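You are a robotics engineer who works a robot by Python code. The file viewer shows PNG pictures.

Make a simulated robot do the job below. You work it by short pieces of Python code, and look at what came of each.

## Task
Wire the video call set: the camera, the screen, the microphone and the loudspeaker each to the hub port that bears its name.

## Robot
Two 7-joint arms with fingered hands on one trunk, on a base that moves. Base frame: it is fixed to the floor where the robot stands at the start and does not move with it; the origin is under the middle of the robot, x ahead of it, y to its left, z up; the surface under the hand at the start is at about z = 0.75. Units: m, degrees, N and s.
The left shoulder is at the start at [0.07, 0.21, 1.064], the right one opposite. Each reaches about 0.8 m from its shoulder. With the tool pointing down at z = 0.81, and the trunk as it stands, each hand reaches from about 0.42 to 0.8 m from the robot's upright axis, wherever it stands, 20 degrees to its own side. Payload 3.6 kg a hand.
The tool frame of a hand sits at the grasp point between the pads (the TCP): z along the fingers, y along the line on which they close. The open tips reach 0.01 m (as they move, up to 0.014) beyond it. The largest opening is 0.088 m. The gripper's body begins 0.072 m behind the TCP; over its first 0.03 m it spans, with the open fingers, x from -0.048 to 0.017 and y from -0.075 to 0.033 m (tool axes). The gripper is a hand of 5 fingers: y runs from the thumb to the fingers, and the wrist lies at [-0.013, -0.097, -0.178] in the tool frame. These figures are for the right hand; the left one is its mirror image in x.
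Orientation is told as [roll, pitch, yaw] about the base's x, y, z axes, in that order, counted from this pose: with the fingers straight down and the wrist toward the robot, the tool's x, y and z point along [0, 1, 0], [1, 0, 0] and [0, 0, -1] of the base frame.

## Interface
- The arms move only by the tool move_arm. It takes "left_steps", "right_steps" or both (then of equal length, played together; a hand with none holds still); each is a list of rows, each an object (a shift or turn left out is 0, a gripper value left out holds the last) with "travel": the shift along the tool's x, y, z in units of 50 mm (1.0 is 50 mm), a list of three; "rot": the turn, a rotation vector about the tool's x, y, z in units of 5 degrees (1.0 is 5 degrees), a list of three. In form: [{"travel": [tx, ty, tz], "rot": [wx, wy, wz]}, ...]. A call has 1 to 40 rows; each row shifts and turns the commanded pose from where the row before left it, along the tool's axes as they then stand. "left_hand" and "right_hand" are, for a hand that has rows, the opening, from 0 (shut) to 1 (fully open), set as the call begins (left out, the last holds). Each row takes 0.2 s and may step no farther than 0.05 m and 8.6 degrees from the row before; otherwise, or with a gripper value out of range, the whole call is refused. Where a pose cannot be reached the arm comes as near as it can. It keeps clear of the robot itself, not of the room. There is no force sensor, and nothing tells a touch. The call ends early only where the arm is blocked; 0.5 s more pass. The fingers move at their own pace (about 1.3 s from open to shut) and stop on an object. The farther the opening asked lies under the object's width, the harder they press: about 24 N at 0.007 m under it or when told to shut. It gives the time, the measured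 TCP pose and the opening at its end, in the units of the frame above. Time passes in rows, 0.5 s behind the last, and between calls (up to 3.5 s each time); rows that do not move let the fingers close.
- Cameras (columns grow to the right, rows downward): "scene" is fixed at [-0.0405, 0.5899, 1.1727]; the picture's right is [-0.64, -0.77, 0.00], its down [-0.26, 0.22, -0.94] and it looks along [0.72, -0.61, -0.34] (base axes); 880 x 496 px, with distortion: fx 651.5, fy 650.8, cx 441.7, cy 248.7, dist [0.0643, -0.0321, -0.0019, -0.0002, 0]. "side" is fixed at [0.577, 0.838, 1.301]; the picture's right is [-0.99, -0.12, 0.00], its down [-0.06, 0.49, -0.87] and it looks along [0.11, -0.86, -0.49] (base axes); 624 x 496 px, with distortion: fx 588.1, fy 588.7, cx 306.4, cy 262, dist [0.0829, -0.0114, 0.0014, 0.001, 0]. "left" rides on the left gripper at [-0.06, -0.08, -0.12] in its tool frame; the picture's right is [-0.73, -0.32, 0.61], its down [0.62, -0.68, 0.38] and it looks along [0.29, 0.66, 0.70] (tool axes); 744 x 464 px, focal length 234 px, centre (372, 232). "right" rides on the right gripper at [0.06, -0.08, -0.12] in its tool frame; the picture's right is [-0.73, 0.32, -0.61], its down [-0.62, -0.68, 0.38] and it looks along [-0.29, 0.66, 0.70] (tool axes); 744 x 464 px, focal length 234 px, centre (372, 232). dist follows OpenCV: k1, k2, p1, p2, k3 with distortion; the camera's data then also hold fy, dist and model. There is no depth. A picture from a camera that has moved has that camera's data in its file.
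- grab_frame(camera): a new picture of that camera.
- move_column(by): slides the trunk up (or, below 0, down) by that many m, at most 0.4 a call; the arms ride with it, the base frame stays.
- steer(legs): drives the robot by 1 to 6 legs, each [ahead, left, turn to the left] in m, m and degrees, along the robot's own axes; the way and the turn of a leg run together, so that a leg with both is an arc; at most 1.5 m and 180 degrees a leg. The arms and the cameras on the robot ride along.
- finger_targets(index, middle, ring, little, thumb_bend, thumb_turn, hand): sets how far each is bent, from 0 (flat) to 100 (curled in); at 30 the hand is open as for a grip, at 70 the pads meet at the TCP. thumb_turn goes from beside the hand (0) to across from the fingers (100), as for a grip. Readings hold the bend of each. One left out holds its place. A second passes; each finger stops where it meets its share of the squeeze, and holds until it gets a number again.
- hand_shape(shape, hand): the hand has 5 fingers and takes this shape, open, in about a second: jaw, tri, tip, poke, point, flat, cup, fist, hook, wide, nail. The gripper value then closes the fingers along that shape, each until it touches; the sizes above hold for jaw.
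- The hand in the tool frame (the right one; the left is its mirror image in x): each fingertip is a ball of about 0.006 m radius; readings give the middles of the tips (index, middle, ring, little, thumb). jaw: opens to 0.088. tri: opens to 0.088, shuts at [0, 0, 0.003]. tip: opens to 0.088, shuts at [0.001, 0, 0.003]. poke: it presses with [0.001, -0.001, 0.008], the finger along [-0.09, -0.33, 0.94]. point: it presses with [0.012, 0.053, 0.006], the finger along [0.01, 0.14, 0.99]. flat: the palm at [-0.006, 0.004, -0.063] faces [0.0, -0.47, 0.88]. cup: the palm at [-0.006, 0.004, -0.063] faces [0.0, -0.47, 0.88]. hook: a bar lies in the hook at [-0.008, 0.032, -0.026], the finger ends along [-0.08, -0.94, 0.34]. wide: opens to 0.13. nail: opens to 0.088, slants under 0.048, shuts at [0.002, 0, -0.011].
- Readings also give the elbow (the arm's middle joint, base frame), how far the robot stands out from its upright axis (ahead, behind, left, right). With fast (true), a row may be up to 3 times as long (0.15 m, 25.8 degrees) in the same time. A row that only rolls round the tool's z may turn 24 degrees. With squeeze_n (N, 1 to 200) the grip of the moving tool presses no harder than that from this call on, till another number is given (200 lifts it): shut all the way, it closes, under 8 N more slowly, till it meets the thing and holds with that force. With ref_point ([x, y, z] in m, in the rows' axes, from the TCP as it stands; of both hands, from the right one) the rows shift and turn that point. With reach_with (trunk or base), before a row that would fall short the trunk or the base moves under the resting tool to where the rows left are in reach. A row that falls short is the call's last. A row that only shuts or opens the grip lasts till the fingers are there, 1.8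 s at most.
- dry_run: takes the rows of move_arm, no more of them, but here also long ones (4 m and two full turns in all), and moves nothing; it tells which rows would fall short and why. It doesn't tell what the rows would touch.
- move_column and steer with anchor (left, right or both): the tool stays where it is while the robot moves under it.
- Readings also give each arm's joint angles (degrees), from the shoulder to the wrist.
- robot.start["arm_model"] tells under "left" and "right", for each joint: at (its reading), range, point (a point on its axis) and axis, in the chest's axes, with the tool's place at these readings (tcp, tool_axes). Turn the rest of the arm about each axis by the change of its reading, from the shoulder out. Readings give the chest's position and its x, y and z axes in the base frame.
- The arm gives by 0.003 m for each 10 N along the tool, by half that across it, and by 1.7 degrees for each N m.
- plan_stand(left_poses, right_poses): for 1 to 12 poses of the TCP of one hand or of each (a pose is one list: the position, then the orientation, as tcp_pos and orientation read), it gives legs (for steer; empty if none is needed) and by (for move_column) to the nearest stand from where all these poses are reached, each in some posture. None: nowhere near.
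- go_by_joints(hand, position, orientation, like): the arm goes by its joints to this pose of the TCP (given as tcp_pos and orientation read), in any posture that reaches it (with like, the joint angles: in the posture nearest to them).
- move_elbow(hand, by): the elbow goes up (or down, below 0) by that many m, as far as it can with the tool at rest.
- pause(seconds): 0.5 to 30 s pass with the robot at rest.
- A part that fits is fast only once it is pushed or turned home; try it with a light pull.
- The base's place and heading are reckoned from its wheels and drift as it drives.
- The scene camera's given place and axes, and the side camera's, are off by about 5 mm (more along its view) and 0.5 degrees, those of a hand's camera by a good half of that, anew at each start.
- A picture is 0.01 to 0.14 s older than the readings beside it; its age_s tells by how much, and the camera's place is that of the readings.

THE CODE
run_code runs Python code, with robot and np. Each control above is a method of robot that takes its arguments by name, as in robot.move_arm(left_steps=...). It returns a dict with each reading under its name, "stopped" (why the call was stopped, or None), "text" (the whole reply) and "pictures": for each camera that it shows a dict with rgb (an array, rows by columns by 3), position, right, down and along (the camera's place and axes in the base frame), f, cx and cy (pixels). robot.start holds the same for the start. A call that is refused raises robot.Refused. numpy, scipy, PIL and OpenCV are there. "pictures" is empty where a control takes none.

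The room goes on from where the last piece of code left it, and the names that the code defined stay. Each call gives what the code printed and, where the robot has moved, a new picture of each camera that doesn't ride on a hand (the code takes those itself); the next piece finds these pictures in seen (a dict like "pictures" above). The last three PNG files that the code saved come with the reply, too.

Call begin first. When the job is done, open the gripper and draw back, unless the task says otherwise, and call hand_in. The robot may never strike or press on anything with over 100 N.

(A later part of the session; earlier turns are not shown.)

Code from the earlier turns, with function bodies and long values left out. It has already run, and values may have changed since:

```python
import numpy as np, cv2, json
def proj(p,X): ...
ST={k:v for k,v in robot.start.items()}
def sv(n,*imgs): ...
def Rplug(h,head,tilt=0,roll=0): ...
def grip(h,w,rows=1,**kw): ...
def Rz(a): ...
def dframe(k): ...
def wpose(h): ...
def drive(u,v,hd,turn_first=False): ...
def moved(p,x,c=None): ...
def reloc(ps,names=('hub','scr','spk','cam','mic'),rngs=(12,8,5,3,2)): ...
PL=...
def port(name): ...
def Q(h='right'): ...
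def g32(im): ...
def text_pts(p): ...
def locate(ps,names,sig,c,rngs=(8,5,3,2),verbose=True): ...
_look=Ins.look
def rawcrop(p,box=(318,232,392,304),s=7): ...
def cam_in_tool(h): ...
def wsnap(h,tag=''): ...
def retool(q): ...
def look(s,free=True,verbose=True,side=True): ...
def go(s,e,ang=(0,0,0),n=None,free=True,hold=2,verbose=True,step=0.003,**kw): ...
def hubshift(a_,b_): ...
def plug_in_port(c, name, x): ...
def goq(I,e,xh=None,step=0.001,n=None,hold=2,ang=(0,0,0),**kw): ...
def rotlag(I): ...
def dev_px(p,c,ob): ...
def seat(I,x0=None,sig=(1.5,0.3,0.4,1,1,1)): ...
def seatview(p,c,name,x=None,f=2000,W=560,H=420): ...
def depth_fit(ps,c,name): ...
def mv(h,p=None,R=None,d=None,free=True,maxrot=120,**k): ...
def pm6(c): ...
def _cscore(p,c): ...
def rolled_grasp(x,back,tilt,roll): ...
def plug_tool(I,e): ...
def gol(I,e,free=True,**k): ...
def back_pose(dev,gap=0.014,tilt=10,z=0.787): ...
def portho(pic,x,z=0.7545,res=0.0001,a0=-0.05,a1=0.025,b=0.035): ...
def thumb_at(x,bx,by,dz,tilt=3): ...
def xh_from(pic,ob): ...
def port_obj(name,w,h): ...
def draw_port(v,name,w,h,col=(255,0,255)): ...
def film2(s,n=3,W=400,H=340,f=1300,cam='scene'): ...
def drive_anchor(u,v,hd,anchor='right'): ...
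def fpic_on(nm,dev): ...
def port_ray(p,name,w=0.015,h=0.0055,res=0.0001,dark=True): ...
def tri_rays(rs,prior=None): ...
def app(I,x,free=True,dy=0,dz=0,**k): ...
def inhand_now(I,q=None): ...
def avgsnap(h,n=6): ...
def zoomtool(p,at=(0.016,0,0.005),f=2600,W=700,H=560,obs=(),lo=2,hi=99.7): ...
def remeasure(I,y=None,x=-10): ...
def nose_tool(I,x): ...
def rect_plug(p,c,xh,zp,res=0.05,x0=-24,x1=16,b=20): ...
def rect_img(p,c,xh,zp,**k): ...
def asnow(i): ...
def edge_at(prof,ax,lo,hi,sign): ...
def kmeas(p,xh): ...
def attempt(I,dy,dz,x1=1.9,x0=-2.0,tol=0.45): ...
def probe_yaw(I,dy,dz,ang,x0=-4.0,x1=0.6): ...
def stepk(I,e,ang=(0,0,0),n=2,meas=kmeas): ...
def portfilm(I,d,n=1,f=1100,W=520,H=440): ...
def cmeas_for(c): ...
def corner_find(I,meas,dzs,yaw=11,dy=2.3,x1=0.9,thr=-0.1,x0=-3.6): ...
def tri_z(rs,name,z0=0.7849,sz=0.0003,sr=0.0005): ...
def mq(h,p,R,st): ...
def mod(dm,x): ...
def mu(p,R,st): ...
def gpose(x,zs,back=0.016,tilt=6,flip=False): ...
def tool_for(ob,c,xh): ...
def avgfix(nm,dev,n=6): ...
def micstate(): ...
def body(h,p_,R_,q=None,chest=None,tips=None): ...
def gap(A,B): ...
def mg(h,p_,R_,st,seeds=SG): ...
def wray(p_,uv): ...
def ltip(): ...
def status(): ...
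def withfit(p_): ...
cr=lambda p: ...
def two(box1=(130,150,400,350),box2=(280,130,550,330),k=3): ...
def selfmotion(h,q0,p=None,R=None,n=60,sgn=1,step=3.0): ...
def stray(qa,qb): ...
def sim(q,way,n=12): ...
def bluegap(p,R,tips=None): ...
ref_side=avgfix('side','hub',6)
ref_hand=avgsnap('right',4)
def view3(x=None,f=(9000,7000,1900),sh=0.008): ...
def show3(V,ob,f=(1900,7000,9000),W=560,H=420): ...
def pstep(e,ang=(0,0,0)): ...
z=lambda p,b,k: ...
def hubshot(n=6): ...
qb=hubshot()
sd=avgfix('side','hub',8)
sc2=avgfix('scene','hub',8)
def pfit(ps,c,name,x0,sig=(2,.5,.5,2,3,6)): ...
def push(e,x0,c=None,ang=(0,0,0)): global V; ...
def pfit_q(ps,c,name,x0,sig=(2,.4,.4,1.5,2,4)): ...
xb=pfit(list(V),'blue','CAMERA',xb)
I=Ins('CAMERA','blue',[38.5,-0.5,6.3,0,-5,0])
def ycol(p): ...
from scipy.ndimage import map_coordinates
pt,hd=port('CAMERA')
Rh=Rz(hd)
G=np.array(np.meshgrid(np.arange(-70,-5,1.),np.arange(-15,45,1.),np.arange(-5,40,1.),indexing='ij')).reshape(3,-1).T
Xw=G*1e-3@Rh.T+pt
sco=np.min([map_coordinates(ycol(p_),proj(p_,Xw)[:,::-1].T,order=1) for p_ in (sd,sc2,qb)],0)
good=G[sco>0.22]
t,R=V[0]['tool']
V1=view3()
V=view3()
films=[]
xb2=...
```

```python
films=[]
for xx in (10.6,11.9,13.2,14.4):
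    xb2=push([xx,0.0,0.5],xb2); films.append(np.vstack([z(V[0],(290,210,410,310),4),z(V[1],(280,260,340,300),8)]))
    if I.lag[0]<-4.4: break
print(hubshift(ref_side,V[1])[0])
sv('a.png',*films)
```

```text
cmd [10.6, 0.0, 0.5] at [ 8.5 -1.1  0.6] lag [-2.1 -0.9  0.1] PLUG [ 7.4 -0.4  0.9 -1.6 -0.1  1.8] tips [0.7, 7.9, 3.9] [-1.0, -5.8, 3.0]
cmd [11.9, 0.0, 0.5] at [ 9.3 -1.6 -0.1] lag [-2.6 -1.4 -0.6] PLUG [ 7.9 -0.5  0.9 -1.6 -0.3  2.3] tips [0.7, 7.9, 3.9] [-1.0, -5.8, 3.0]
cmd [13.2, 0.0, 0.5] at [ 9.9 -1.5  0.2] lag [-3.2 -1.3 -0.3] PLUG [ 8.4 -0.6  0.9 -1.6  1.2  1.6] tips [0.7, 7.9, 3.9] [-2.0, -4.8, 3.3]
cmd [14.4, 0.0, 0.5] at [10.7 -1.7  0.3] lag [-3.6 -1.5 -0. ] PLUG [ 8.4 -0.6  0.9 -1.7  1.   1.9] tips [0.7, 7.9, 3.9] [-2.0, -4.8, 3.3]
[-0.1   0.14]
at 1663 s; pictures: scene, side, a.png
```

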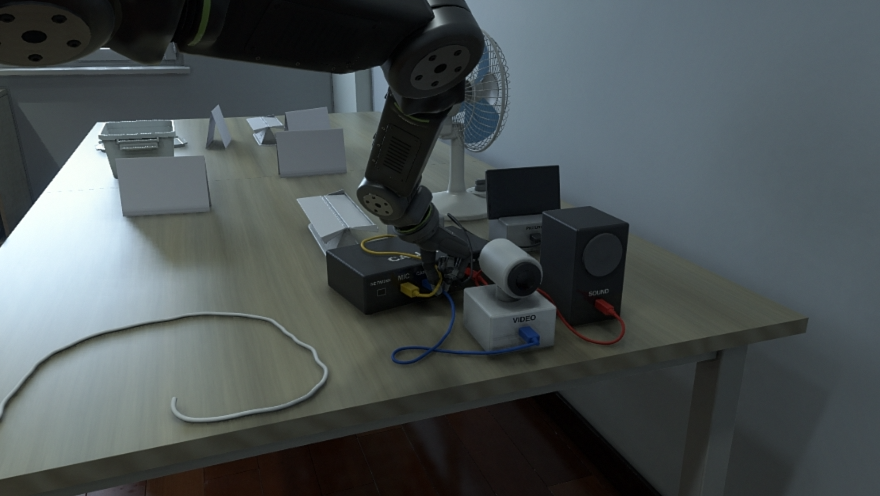

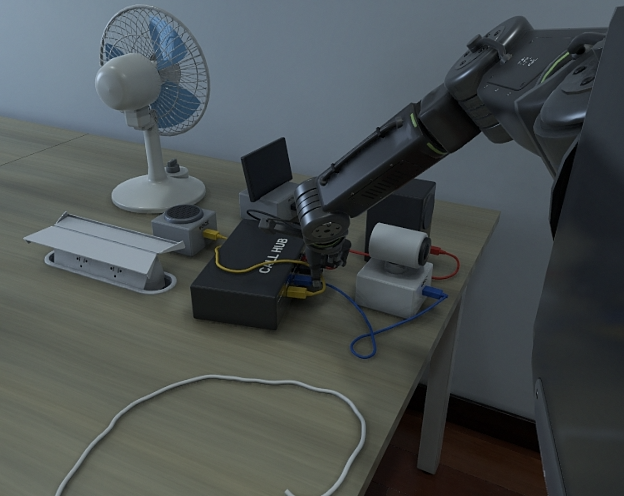

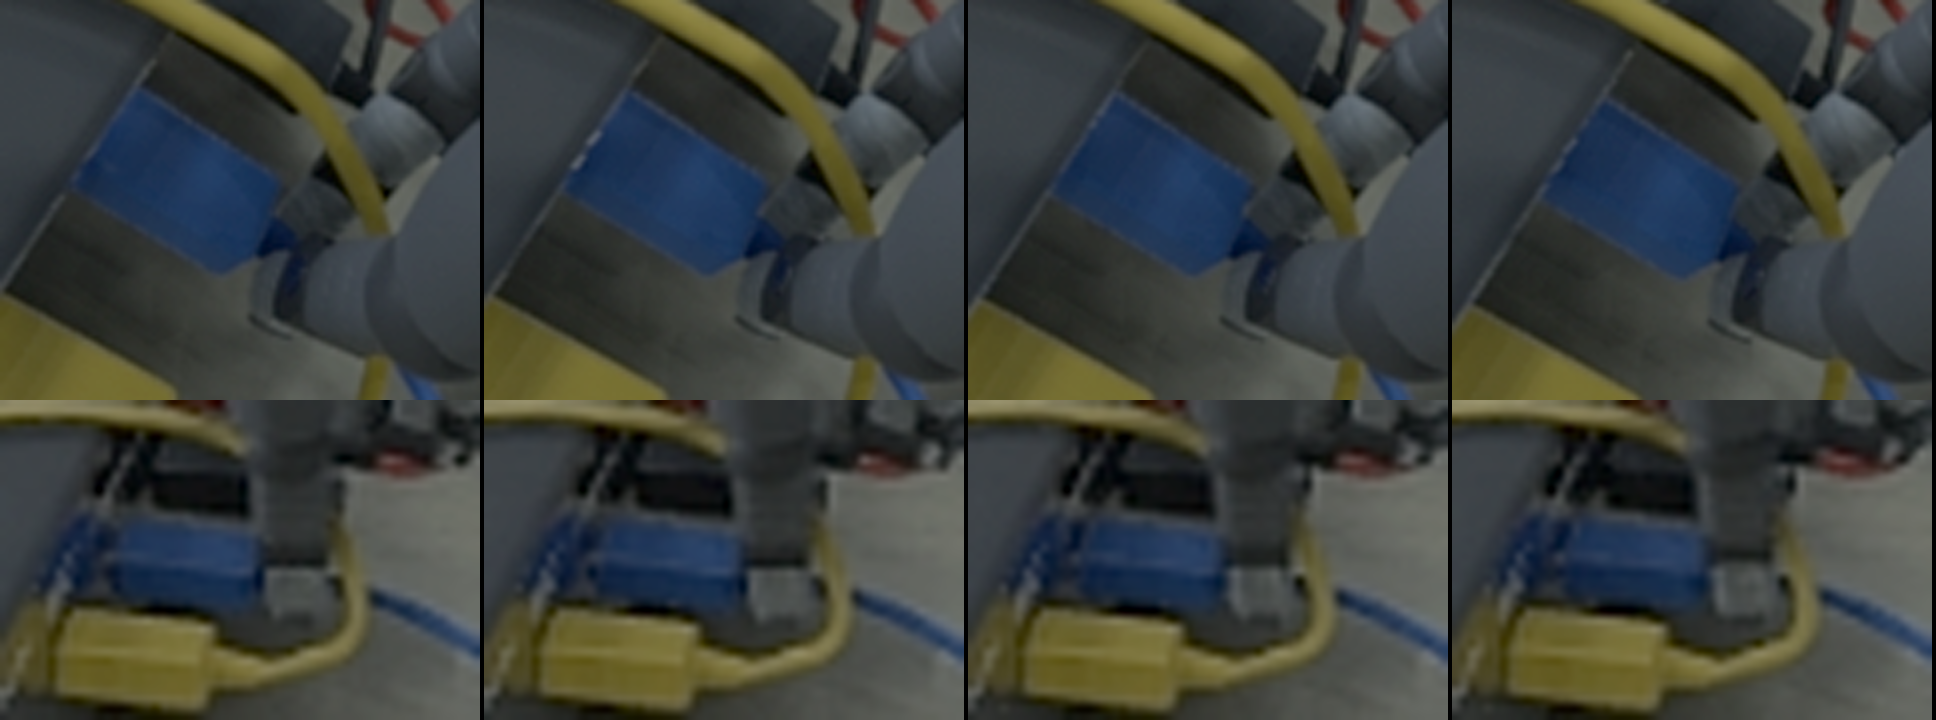

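```python
films=[]
for xx in (15.4,16.3):
    xb2=push([xx,0.3,0.5],xb2); films.append(z(V[1],(280,260,320,300),12))
    if I.lag[0]<-4.6: break
print(hubshift(ref_side,V[1])[0])
sv('a.png',z(ref_side,(280,260,320,300),12),z(sd,(280,260,320,300),12),*films)
ref_h=dict(ref_hand); xr=locate([ref_hand],['hub'],[.0015]*3+[.0015]*3,ref_hand['tool'][0],rngs=(4,2,1.5),verbose=False); rq=moved(ref_hand,xr,ref_hand['tool'][0])
print('before nudge',pfit_q([rq,ref_side],'blue','CAMERA',[8.5,0,0,0,0,0]).round(1))
```

```text
cmd [15.4, 0.3, 0.5] at [11.6 -1.2  0.5] lag [-3.8 -1.3  0.2] PLUG [ 8.3 -0.6  0.9 -1.7  1.3  1.5] tips [0.7, 7.9, 3.9] [-3.7, -5.2, 3.4]
cmd [16.3, 0.3, 0.5] at [12.8 -1.4  0.9] lag [-3.5 -1.4  0.6] PLUG [ 8.3 -0.7  0.9 -1.6  1.5  2. ] tips [0.7, 7.9, 3.9] [-3.9, -4.6, 2.8]
[-0.11  0.27]
before nudge [ 9.  -0.2  0.7 -0.4 -0.7 -2.6]
at 1665 s; pictures: scene, side, a.png
```

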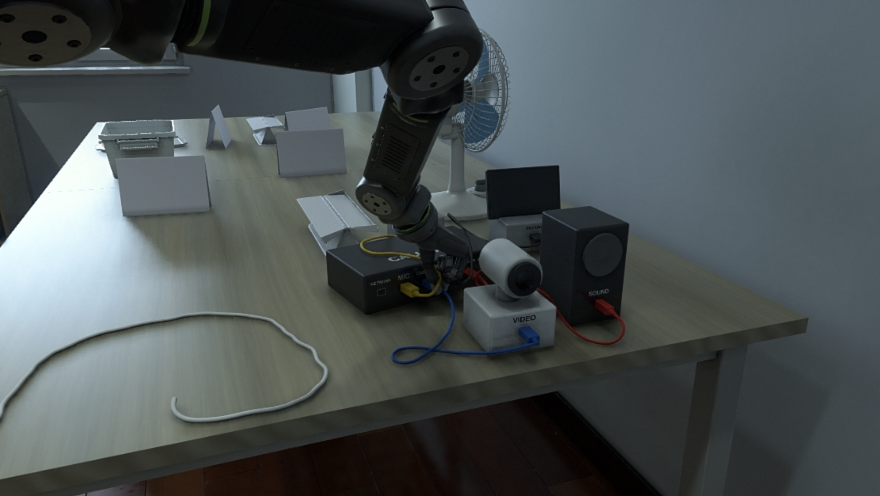

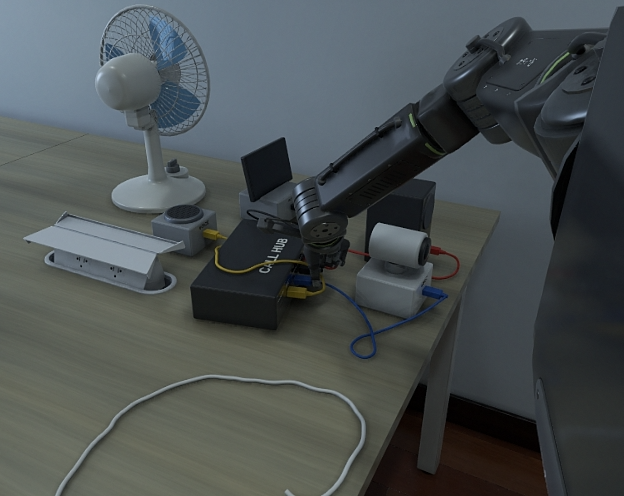

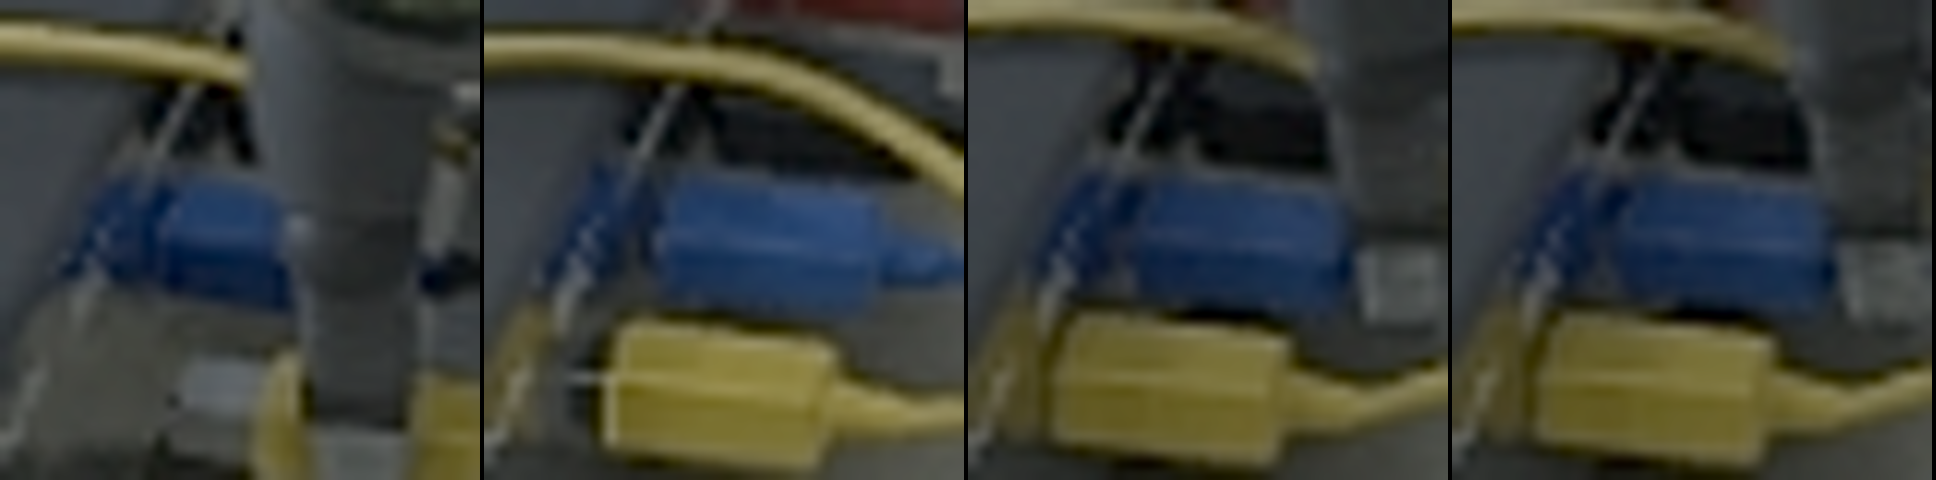

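```python
print(ST['right_bend'],np.array(ST['right_fingertips']).round(4)*1000)
ob=plug_in_port('blue','CAMERA',xb2); t,R=V[0]['tool']; pt,hd=port('CAMERA')
print('tips in port frame',((np.array(ST['right_fingertips'])@R.T+t-pt)@Rz(hd)*1000).round(1)[[0,4]])
sv('c.png',z(V[0],(290,200,420,320),7),z(V[2],(410,260,470,315),15))
```

```text
[66.0, 100.0, 100.0, 100.0, 70.0, 100.0] [[  0.7   7.9   3.9]
 [ -7.4  -2.9 -49.2]
 [-20.8  -3.8 -54.6]
 [-30.5  -4.8 -58.4]
 [ -3.9  -4.6   2.8]]
tips in port frame [[-34.6  -9.5   0.2]
 [-39.2   3.    1. ]]
at 1665 s; pictures: c.png
```

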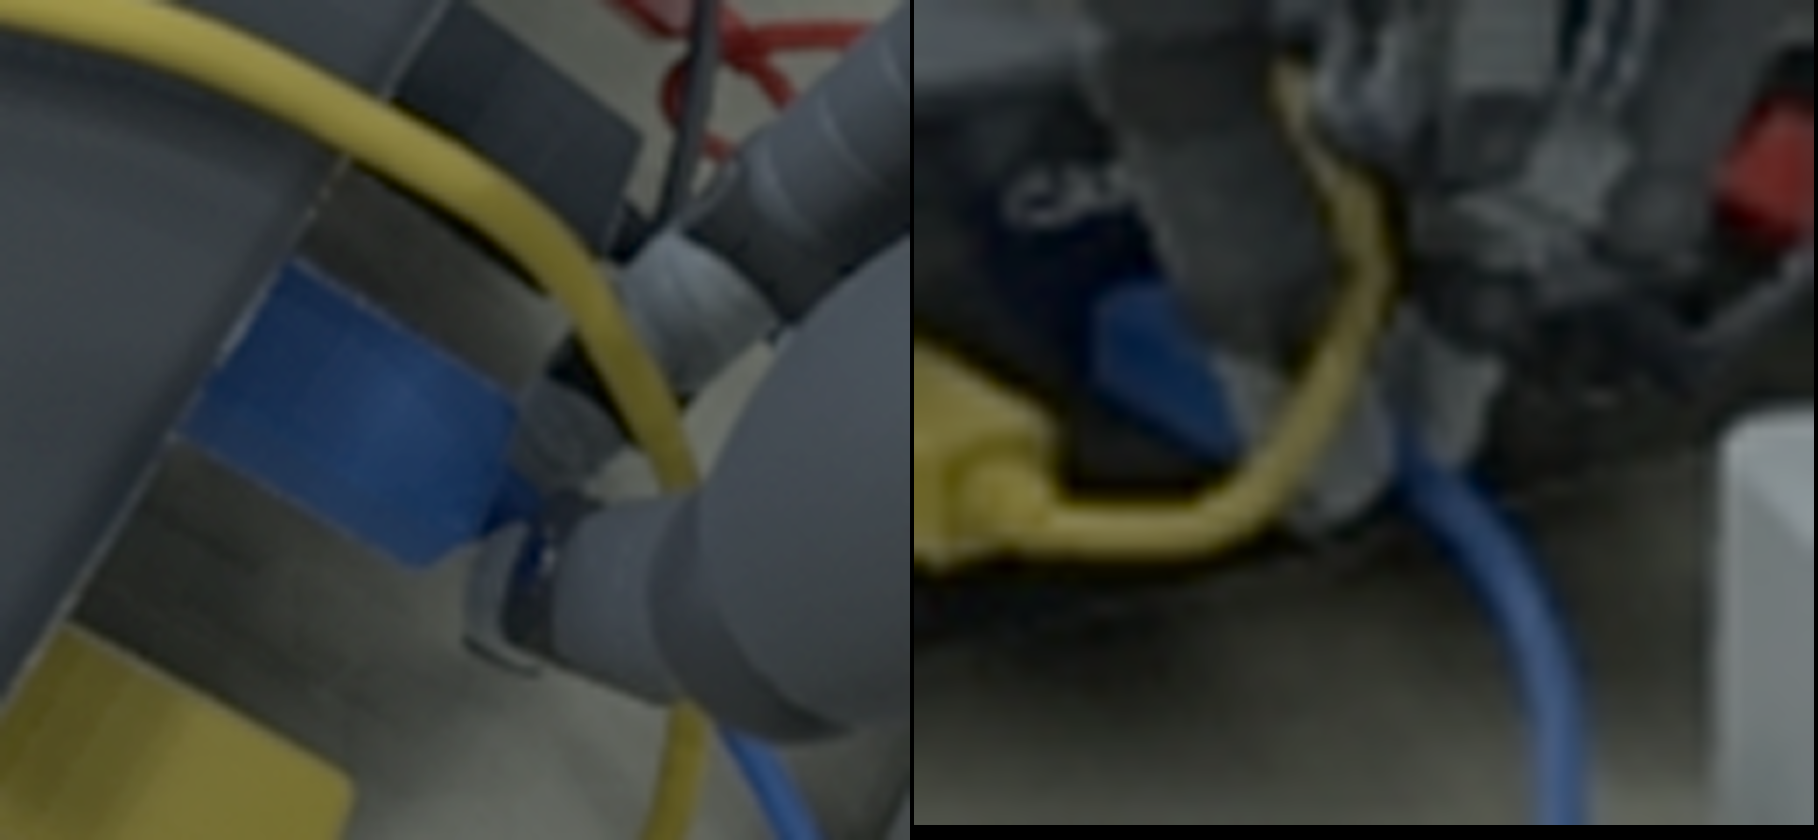

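```python
goq(I,[14.5,0.8,0.3],n=1); grip('right',0.0,squeeze_n=15)
films=[]
for e in ([15,1.8,0.2],[16,2.6,0.2],[16.8,2.6,0.2]):
    xb2=push(e,xb2); films.append(z(V[1],(280,260,320,300),12))
    if I.lag[0]<-4.8: break
print(hubshift(ref_side,V[1])[0])
sv('a.png',z(ref_side,(280,260,320,300),12),*films); sv('c.png',z(V[0],(290,200,420,320),7))
```

```text
right width 0.0 bend [66.0, 100.0, 100.0, 100.0, 70.0, 100.0] 
   tips mm [[0.7, 7.9, 3.9], [-7.4, -2.9, -49.2], [-20.8, -3.8, -54.6], [-30.5, -4.8, -58.4], [-3.9, -4.6, 2.8]]
cmd [15, 1.8, 0.2] at [12.3 -0.6  1. ] lag [-2.7 -2.1  0.9] PLUG [ 8.3 -0.7  0.9 -1.7  0.9  1.1] tips [0.7, 7.9, 3.9] [-3.9, -4.6, 2.8]
cmd [16, 2.6, 0.2] at [12.5 -0.2  1.2] lag [-3.5 -2.5  1.1] PLUG [ 8.4 -0.7  0.8 -1.4  1.3  1.1] tips [0.7, 7.9, 3.9] [-3.9, -4.6, 2.8]
cmd [16.8, 2.6, 0.2] at [12.8  0.1  0.8] lag [-3.9 -2.2  0.8] PLUG [ 8.6 -0.7  0.8 -1.6  0.8 -0.2] tips [0.7, 7.9, 3.9] [-3.9, -4.6, 2.8]
[-0.14  0.24]
at 1669 s; pictures: scene, side, a.png, c.png
```

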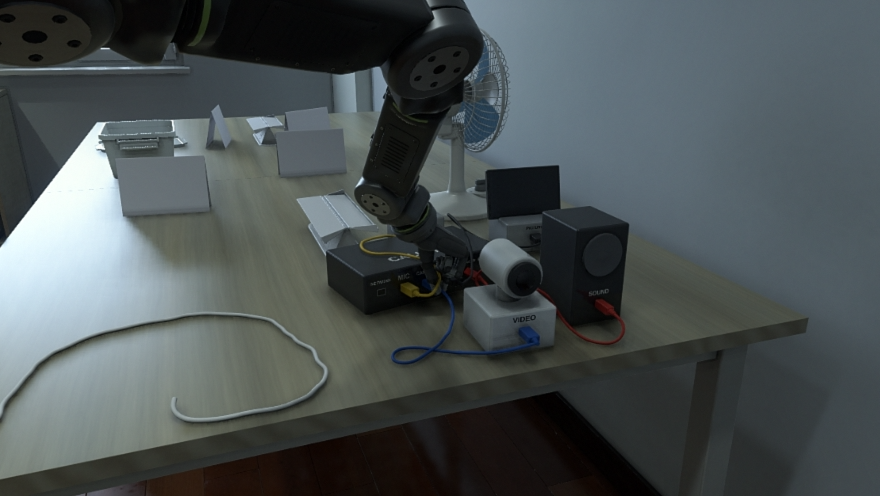

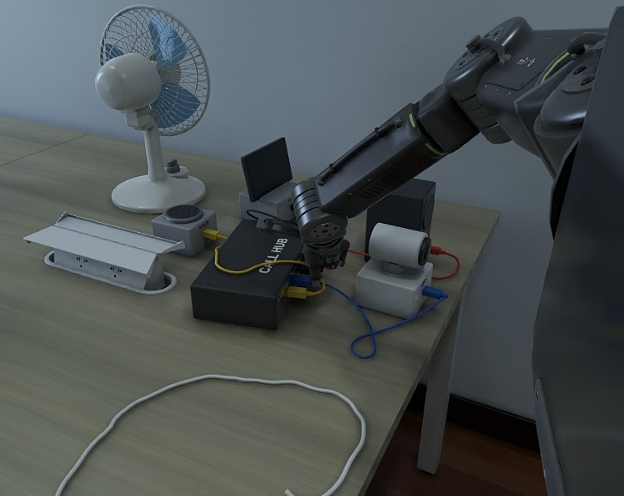

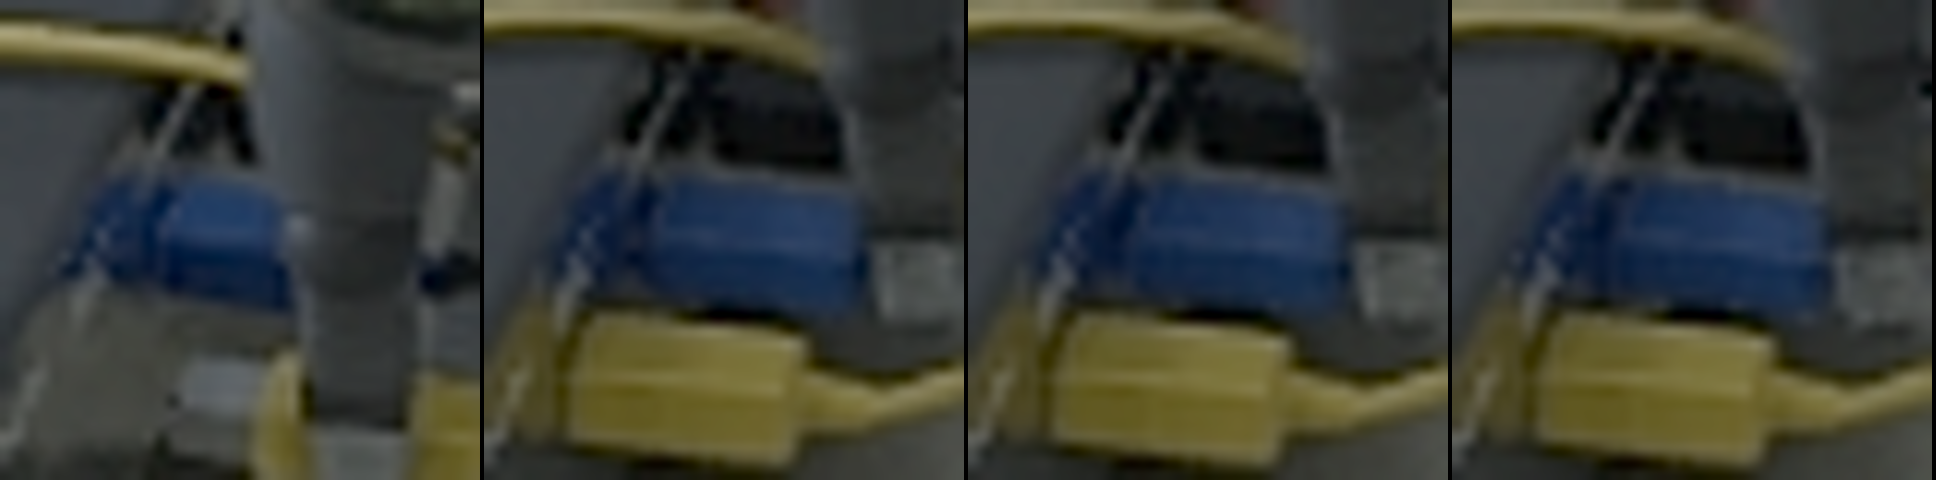

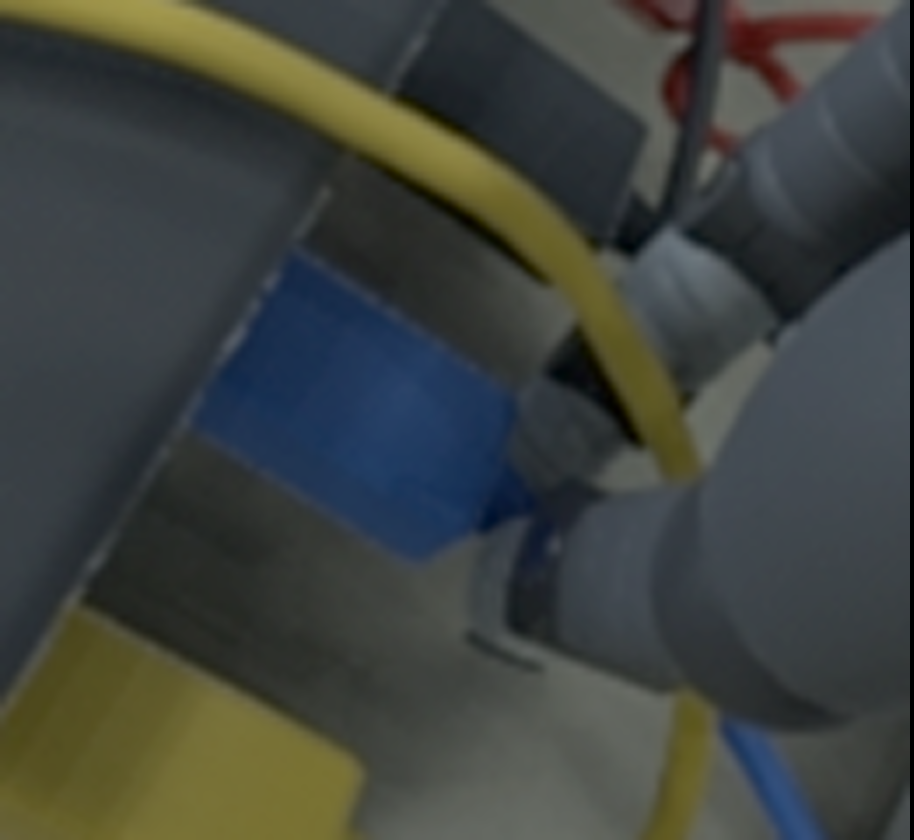

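```python
films=[films[-1]]
for e in ([17.6,3.3,0.0],):
    xb2=push(e,xb2); films.append(z(V[1],(280,260,320,300),12))
print(hubshift(ref_side,V[1])[0])
goq(I,[12.3,1.2,0.3],n=3); q=_look(I,False,True); V=view3(); films.append(z(V[1],(280,260,320,300),12)); print(pfit_q(list(V),'blue','CAMERA',xb2).round(1))
sv('a.png',z(ref_side,(280,260,320,300),12),*films)
```

```text
cmd [17.6, 3.3, 0.0] at [13.1 -0.1  1.3] lag [-4.5 -3.1  1.5] PLUG [ 8.6 -0.7  0.8 -1.7  1.4  0.1] tips [0.7, 7.9, 3.9] [-3.9, -4.6, 2.8]
[-0.14  0.2 ]
tip [11.74  0.06  1.1 ] ang [ 0.2 -0.  -0.2] lag [-0.6 -1.   0.8] vis-read [1.1 0.1 0.5] tips [[0.7, 7.9, 3.9], [-7.4, -2.9, -49.2], [-2.7, -4.7, 3.3]]
[ 8.6 -0.5  0.8 -1.7  1.7 -0.6]
at 1671 s; pictures: scene, side, a.png
```

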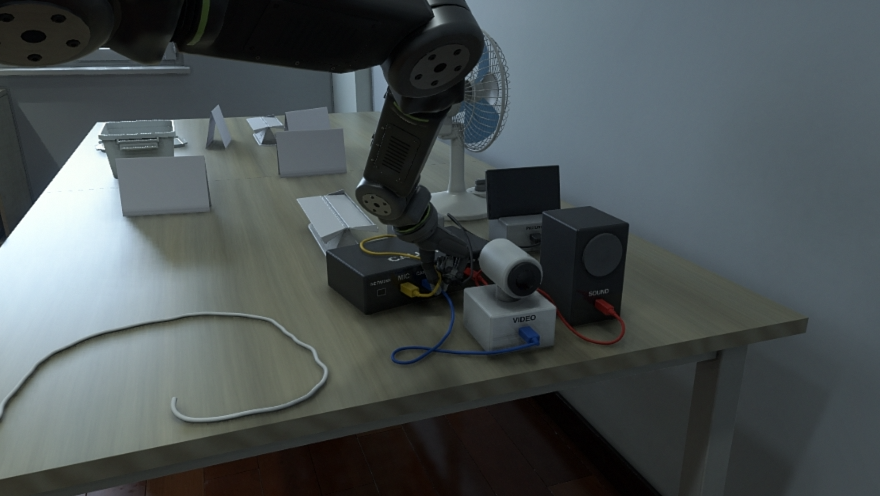

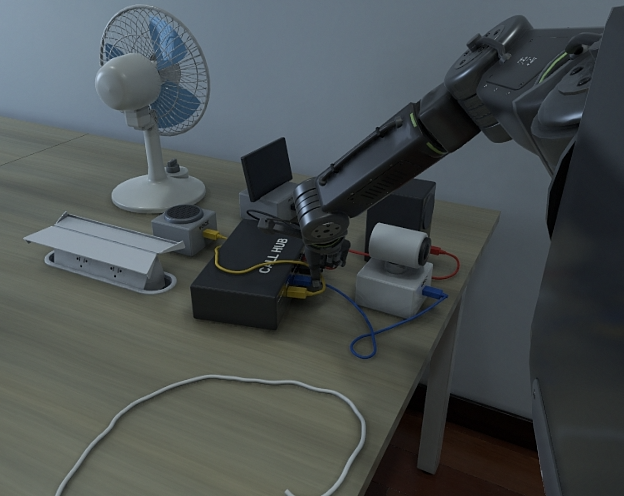

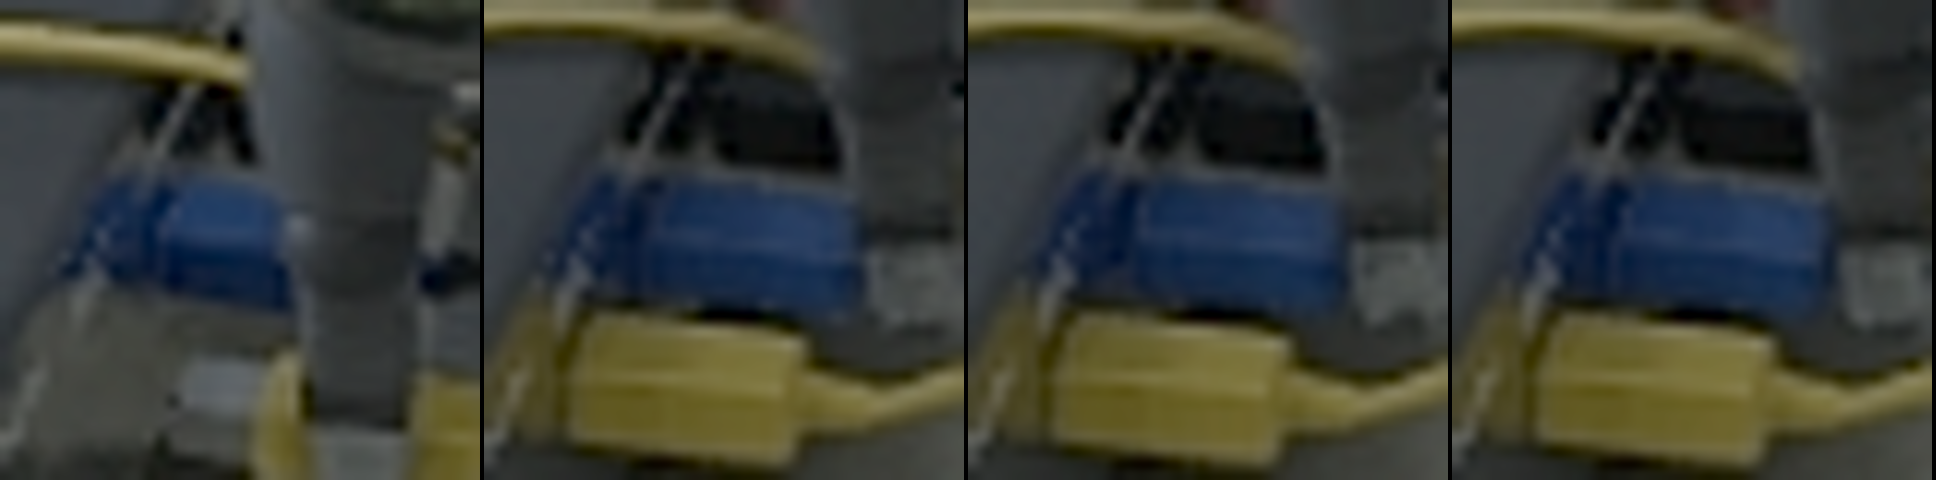

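```python
goq(I,[11.3,0.3,0.3],n=1)
grip('right',0.018,squeeze_n=8)
goq(I,[8.0,0.8,0.5],n=2,hold=1); goq(I,[7.5,1.5,10],step=0.003,hold=0); goq(I,[7.0,5,18],step=0.003,hold=0); goq(I,[7.0,5.5,45],step=0.003,hold=1)
V=view3()
sv('b.png',z(V[1],(270,240,370,320),8),z(V[2],(385,250,485,330),8)); sv('c.png',z(V[0],(260,170,440,340),5))
```

```text
right width 0.0181 bend [61.0, 93.0, 95.0, 97.0, 62.0, 100.0] 
   tips mm [[-0.5, 15.0, 2.6], [-7.6, -3.3, -40.0], [-21.1, -5.5, -46.2], [-31.4, -7.1, -53.2], [0.7, -15.9, 3.0]]
at 1679 s; pictures: scene, side, b.png, c.png
```

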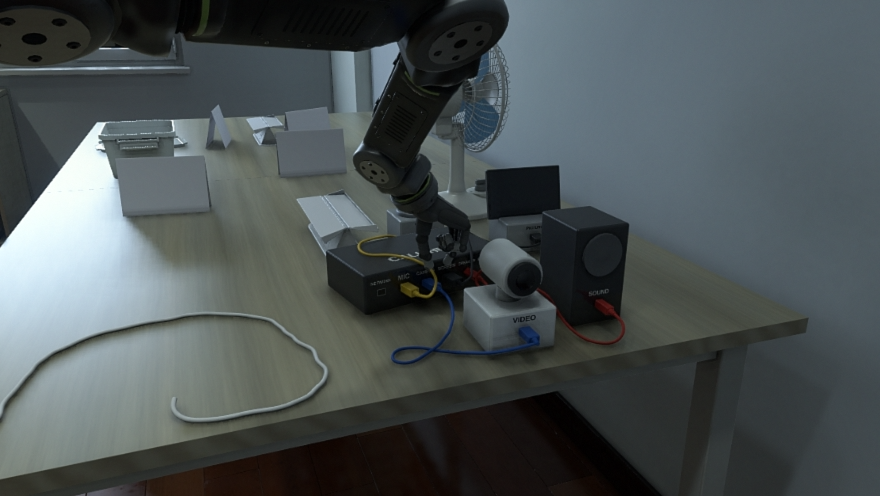

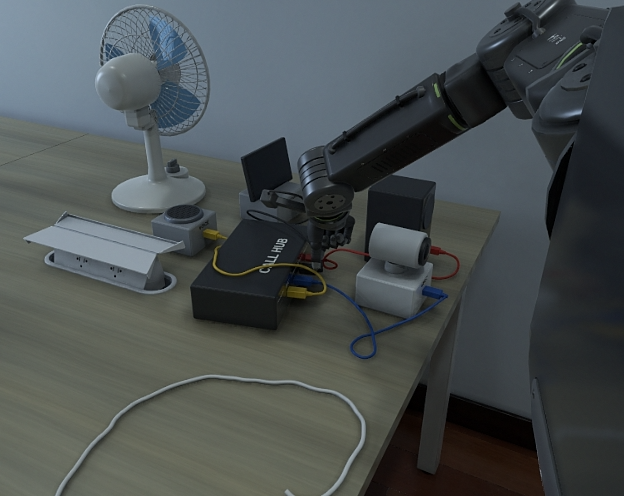

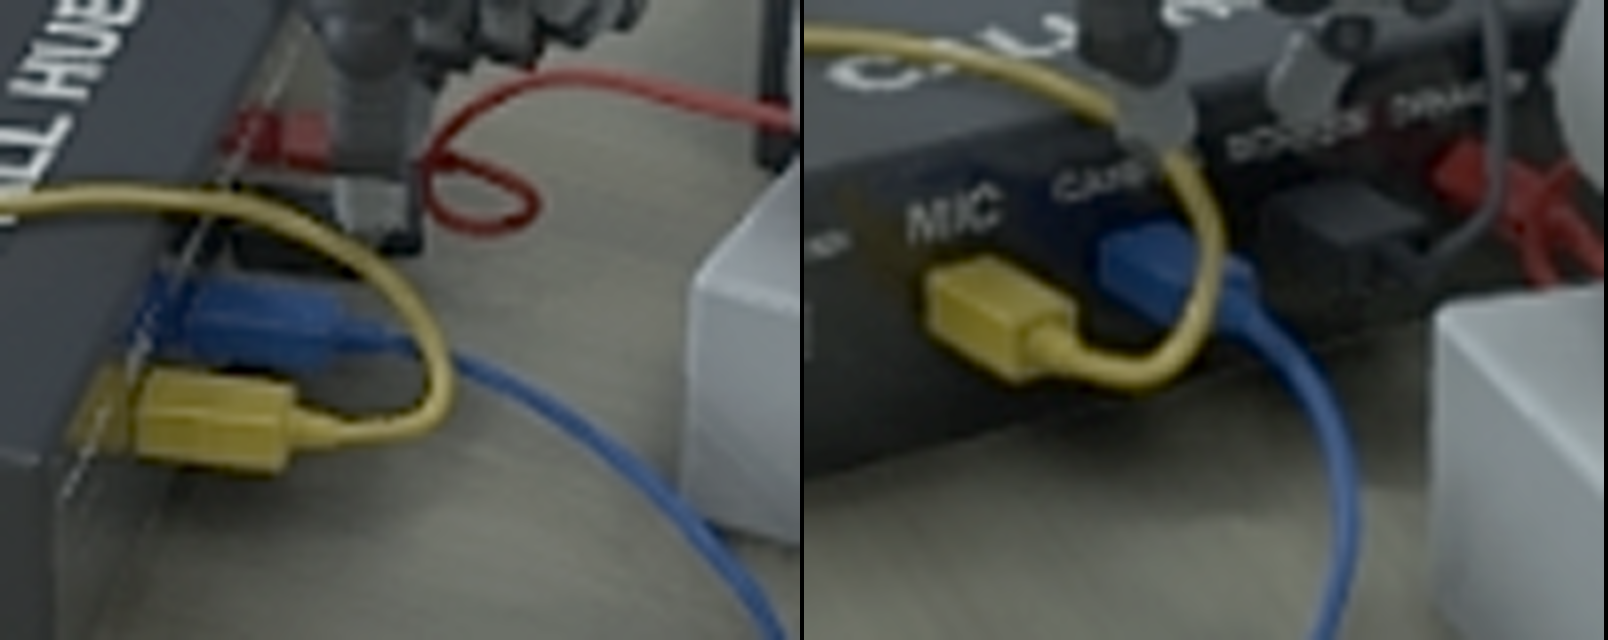

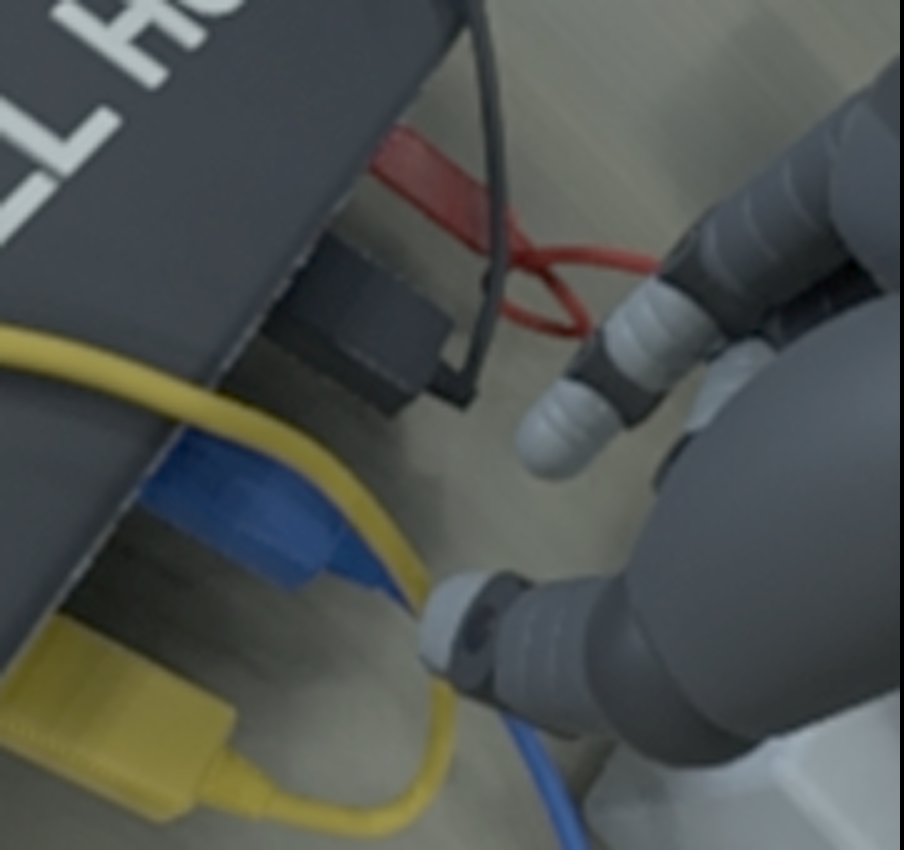

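```python
def camat(cpos,head,tilt=0):
    R=Rplug('right',head,tilt); tc,Rc=cam_in_tool('right'); return np.array(cpos)-R@tc,R
mv('right',d=[0,0,0.05],step=0.015)
shots={}
for nm,yy in (('a',0.075),('b',0.005)):
    t0,Rh=dframe('hub'); c=t0+Rh@[-0.004,yy,0]; c[2]=1.005
    p_,R_=camat(c,50,4); mv('right',p_,R_,step=0.015,hold=2); print(Q('right')); shots[nm]=hubshot(10)
def faceview(p,dev='hub',y0=-0.085,y1=0.085,zp=0.79,res=0.0001,x0=-0.045,x1=0.008,g=0.6):
    t0,Rh=dframe(dev); xs=np.arange(x1,x0,-res); ys=np.arange(y1,y0,-res); X,Y=np.meshgrid(xs,ys,indexing='ij')
    Pw=np.c_[X.ravel(),Y.ravel(),np.zeros(X.size)]@Rh.T+t0; Pw[:,2]=zp
    uv=proj(p,Pw).astype(np.float32); im=cv2.remap(p.get('rgbf',p['rgb']).astype(np.float32),uv[:,0].reshape(X.shape),uv[:,1].reshape(X.shape),cv2.INTER_CUBIC)
    im=np.uint8(255*np.clip(im/np.percentile(im,99.8),0,1)**g).copy()
    for x_ in (0,):
        r=int(round((x1-x_)/res))
        for c_ in range(0,im.shape[1],40): cv2.line(im,(c_,r),(c_+10,r),(0,255,0),1)
    return im
sv('a.png',np.vstack([faceview(shots['a']),faceview(shots['b'])]))
sd=avgfix('side','hub',8); sc2=avgfix('scene','hub',8)
for c,nm,d0 in (('yellow','MIC',12.6),('blue','CAMERA',8.7),('black','SCREEN',PL['black']['nl']*1000-0.7),('red','SPEAKER',PL['red']['nl']*1000-0.7)):
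    print(c,PL[c]['nl']*1000,pfit_q([shots['a'],shots['b'],sd,sc2],c,nm,[d0,0,0,0,0,1]).round(1))
```

```text
right at [0.6107 0.236  0.8823] hd 13.1 err [-0.3 -2.6 -0.5] [ 0.3  0.  -0.2] marg 23 | 
right at [0.6662 0.2056 0.8828] hd 49.8 err [-0.8 -1.8  0.8] [-0.1 -0.2 -0.2] marg 51 | 
[ 56.9  91.4 -87.8  66.8  76.7 -29.7  48.7]
right at [0.6848 0.1402 0.8823] hd 49.9 err [1.7 0.9 0.3] [-0.   0.1 -0.1] marg 30 | 
[ 54.9  78.  -82.3  32.1 109.5 -33.    6.9]
yellow 13.299999999999999 [12.4 -0.5  1.1 -1.   0.4  2.4]
blue 9.5 [ 8.4 -0.8  0.6  1.6 -2.4  1.8]
black 9.0 [ 7.4  0.1  1.2 -1.8 -0.1  1.5]
red 14.0 [13.6 -0.3  0.5  1.3  1.3 -1. ]
at 1686 s; pictures: scene, side, a.png
```

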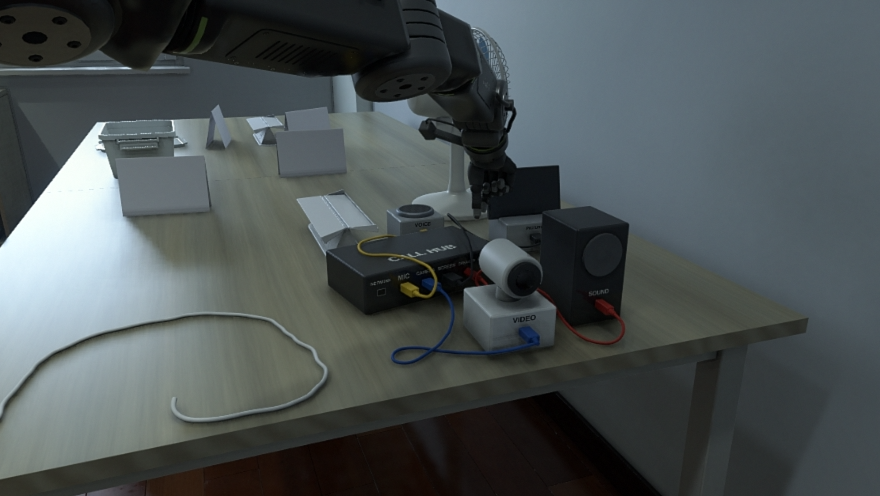

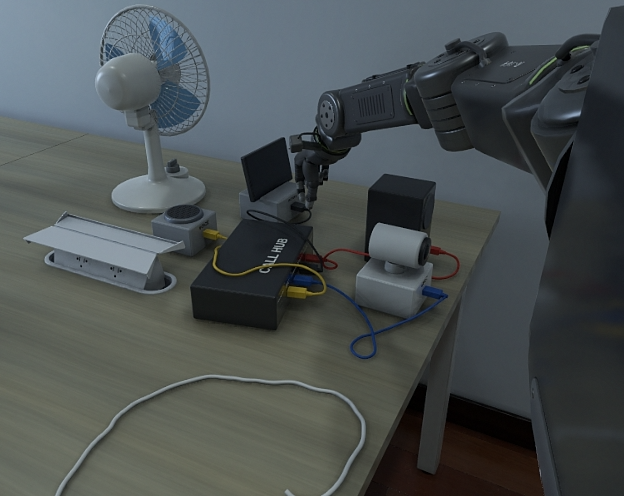

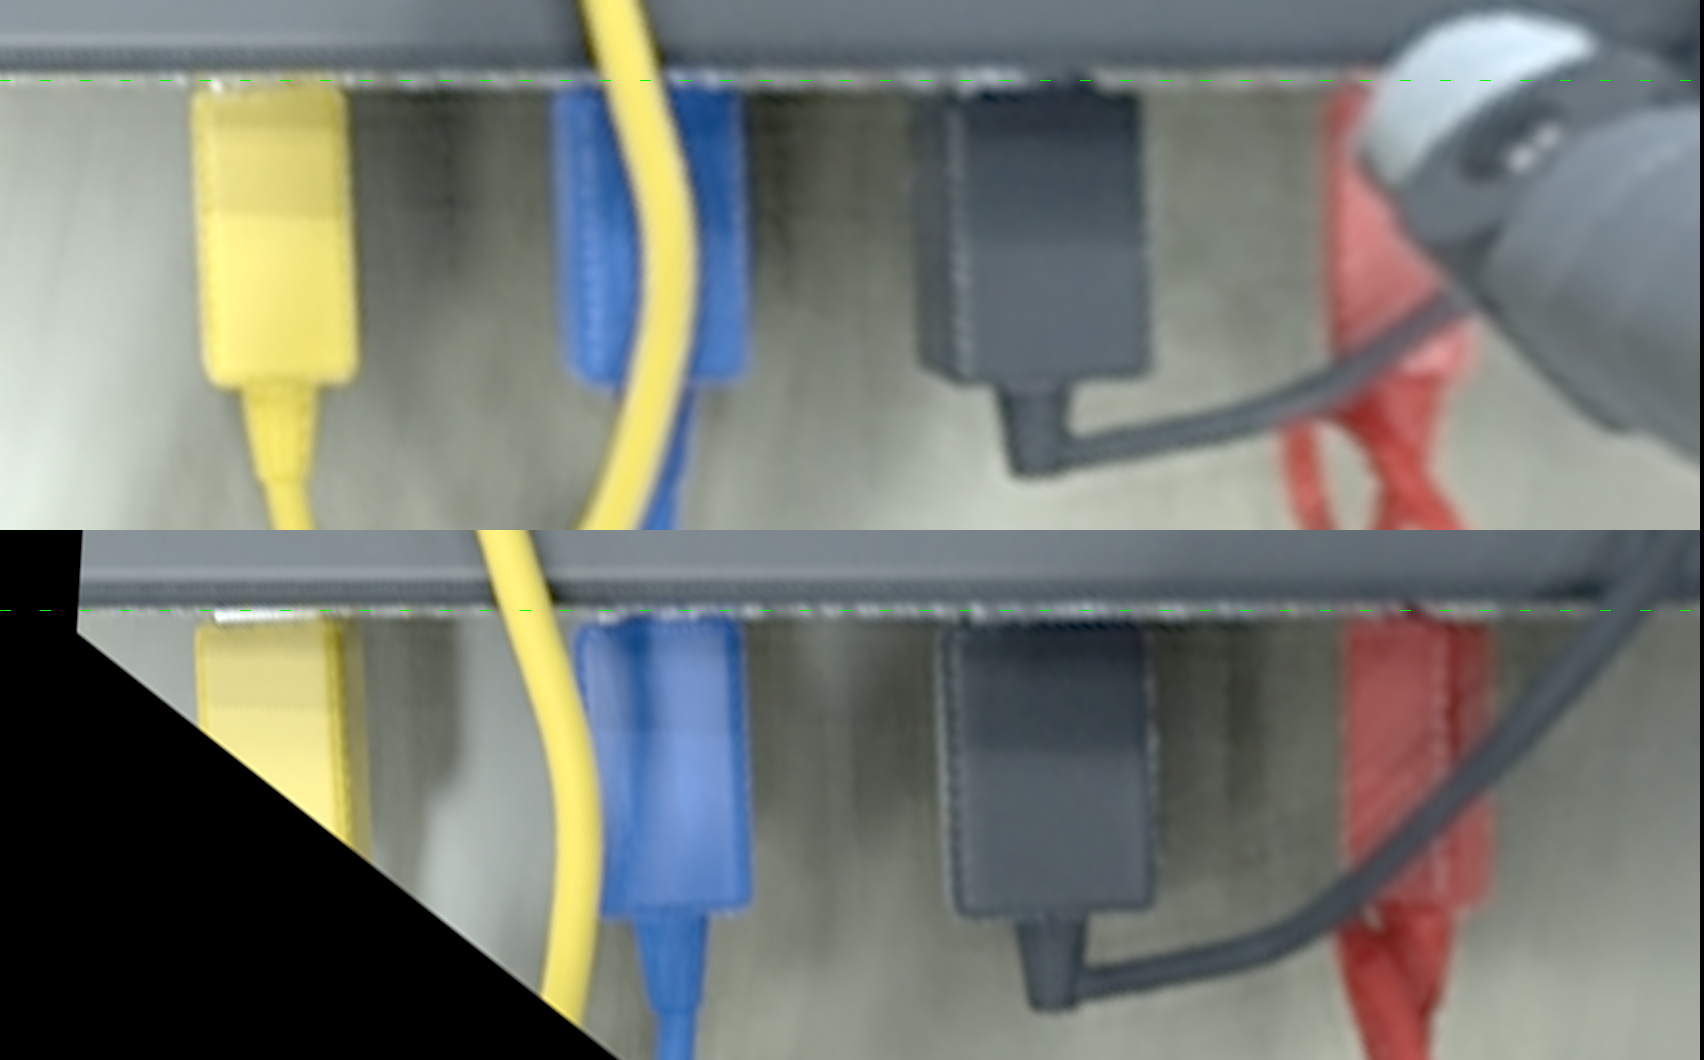

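```python
print(PL)
mv('right',[0.62,0.27,0.97],Rplug('right',45,0)); print(Q('right'))
drive(0.105,0.42,8)
print(wpose('right')[0],Q('right'))
mv('right',[0.70,0.06,0.97],Rplug('right',65,0)); print(Q('right'))
p1=avgsnap('right',4); ps=reloc([p1],names=('hub','scr'))
sv('a.png',p1['rgb'])
```

```text
{'red': {'L': 0.029, 'W': 0.0116, 'H': 0.011, 'nl': 0.014, 'nw': 0.0035, 'nh': 0.0035}, 'blue': {'L': 0.029, 'W': 0.0165, 'H': 0.01, 'nl': 0.0095, 'nw': 0.012, 'nh': 0.0045}, 'black': {'L': 0.029, 'W': 0.019, 'H': 0.01, 'nl': 0.009, 'nw': 0.014, 'nh': 0.0045}, 'yellow': {'L': 0.0293, 'W': 0.0151, 'H': 0.012, 'nl': 0.0133, 'nw': 0.0117, 'nh': 0.008}}
right at [0.6202 0.2691 0.9684] hd 45.0 err [ 0.2 -0.9 -1.6] [ 0.1 -0.2  0. ] marg 27 | 
  WARNING shoulder [ 62.4 106.2 -79.6  98.3  59.1 -53.9  69.1]
[ 62.4 106.2 -79.6  98.3  59.1 -53.9  69.1]
stand [0.1079 0.4175 8.1096] t 1691.4
[ 0.5511 -0.1811  0.9692] [ 62.4 106.1 -79.6  98.3  59.2 -53.9  69.1]
right at [0.6995 0.0591 0.9692] hd 64.9 err [-0.5 -0.9 -0.8] [-0.   0.2 -0.1] marg 11 | 
[ 65.   74.8 -69.4 101.5  49.9 -70.2  65.6]
locate mm [ 1.53 -1.43 -0.  ] deg [-0.   -0.    0.22] n 138 med 0.31 text [ 0.1   0.01 -0.05 -0.01 -0.05  0.03]
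stand [0.1086 0.414  8.3284]
at 1695 s; pictures: scene, side, a.png
```

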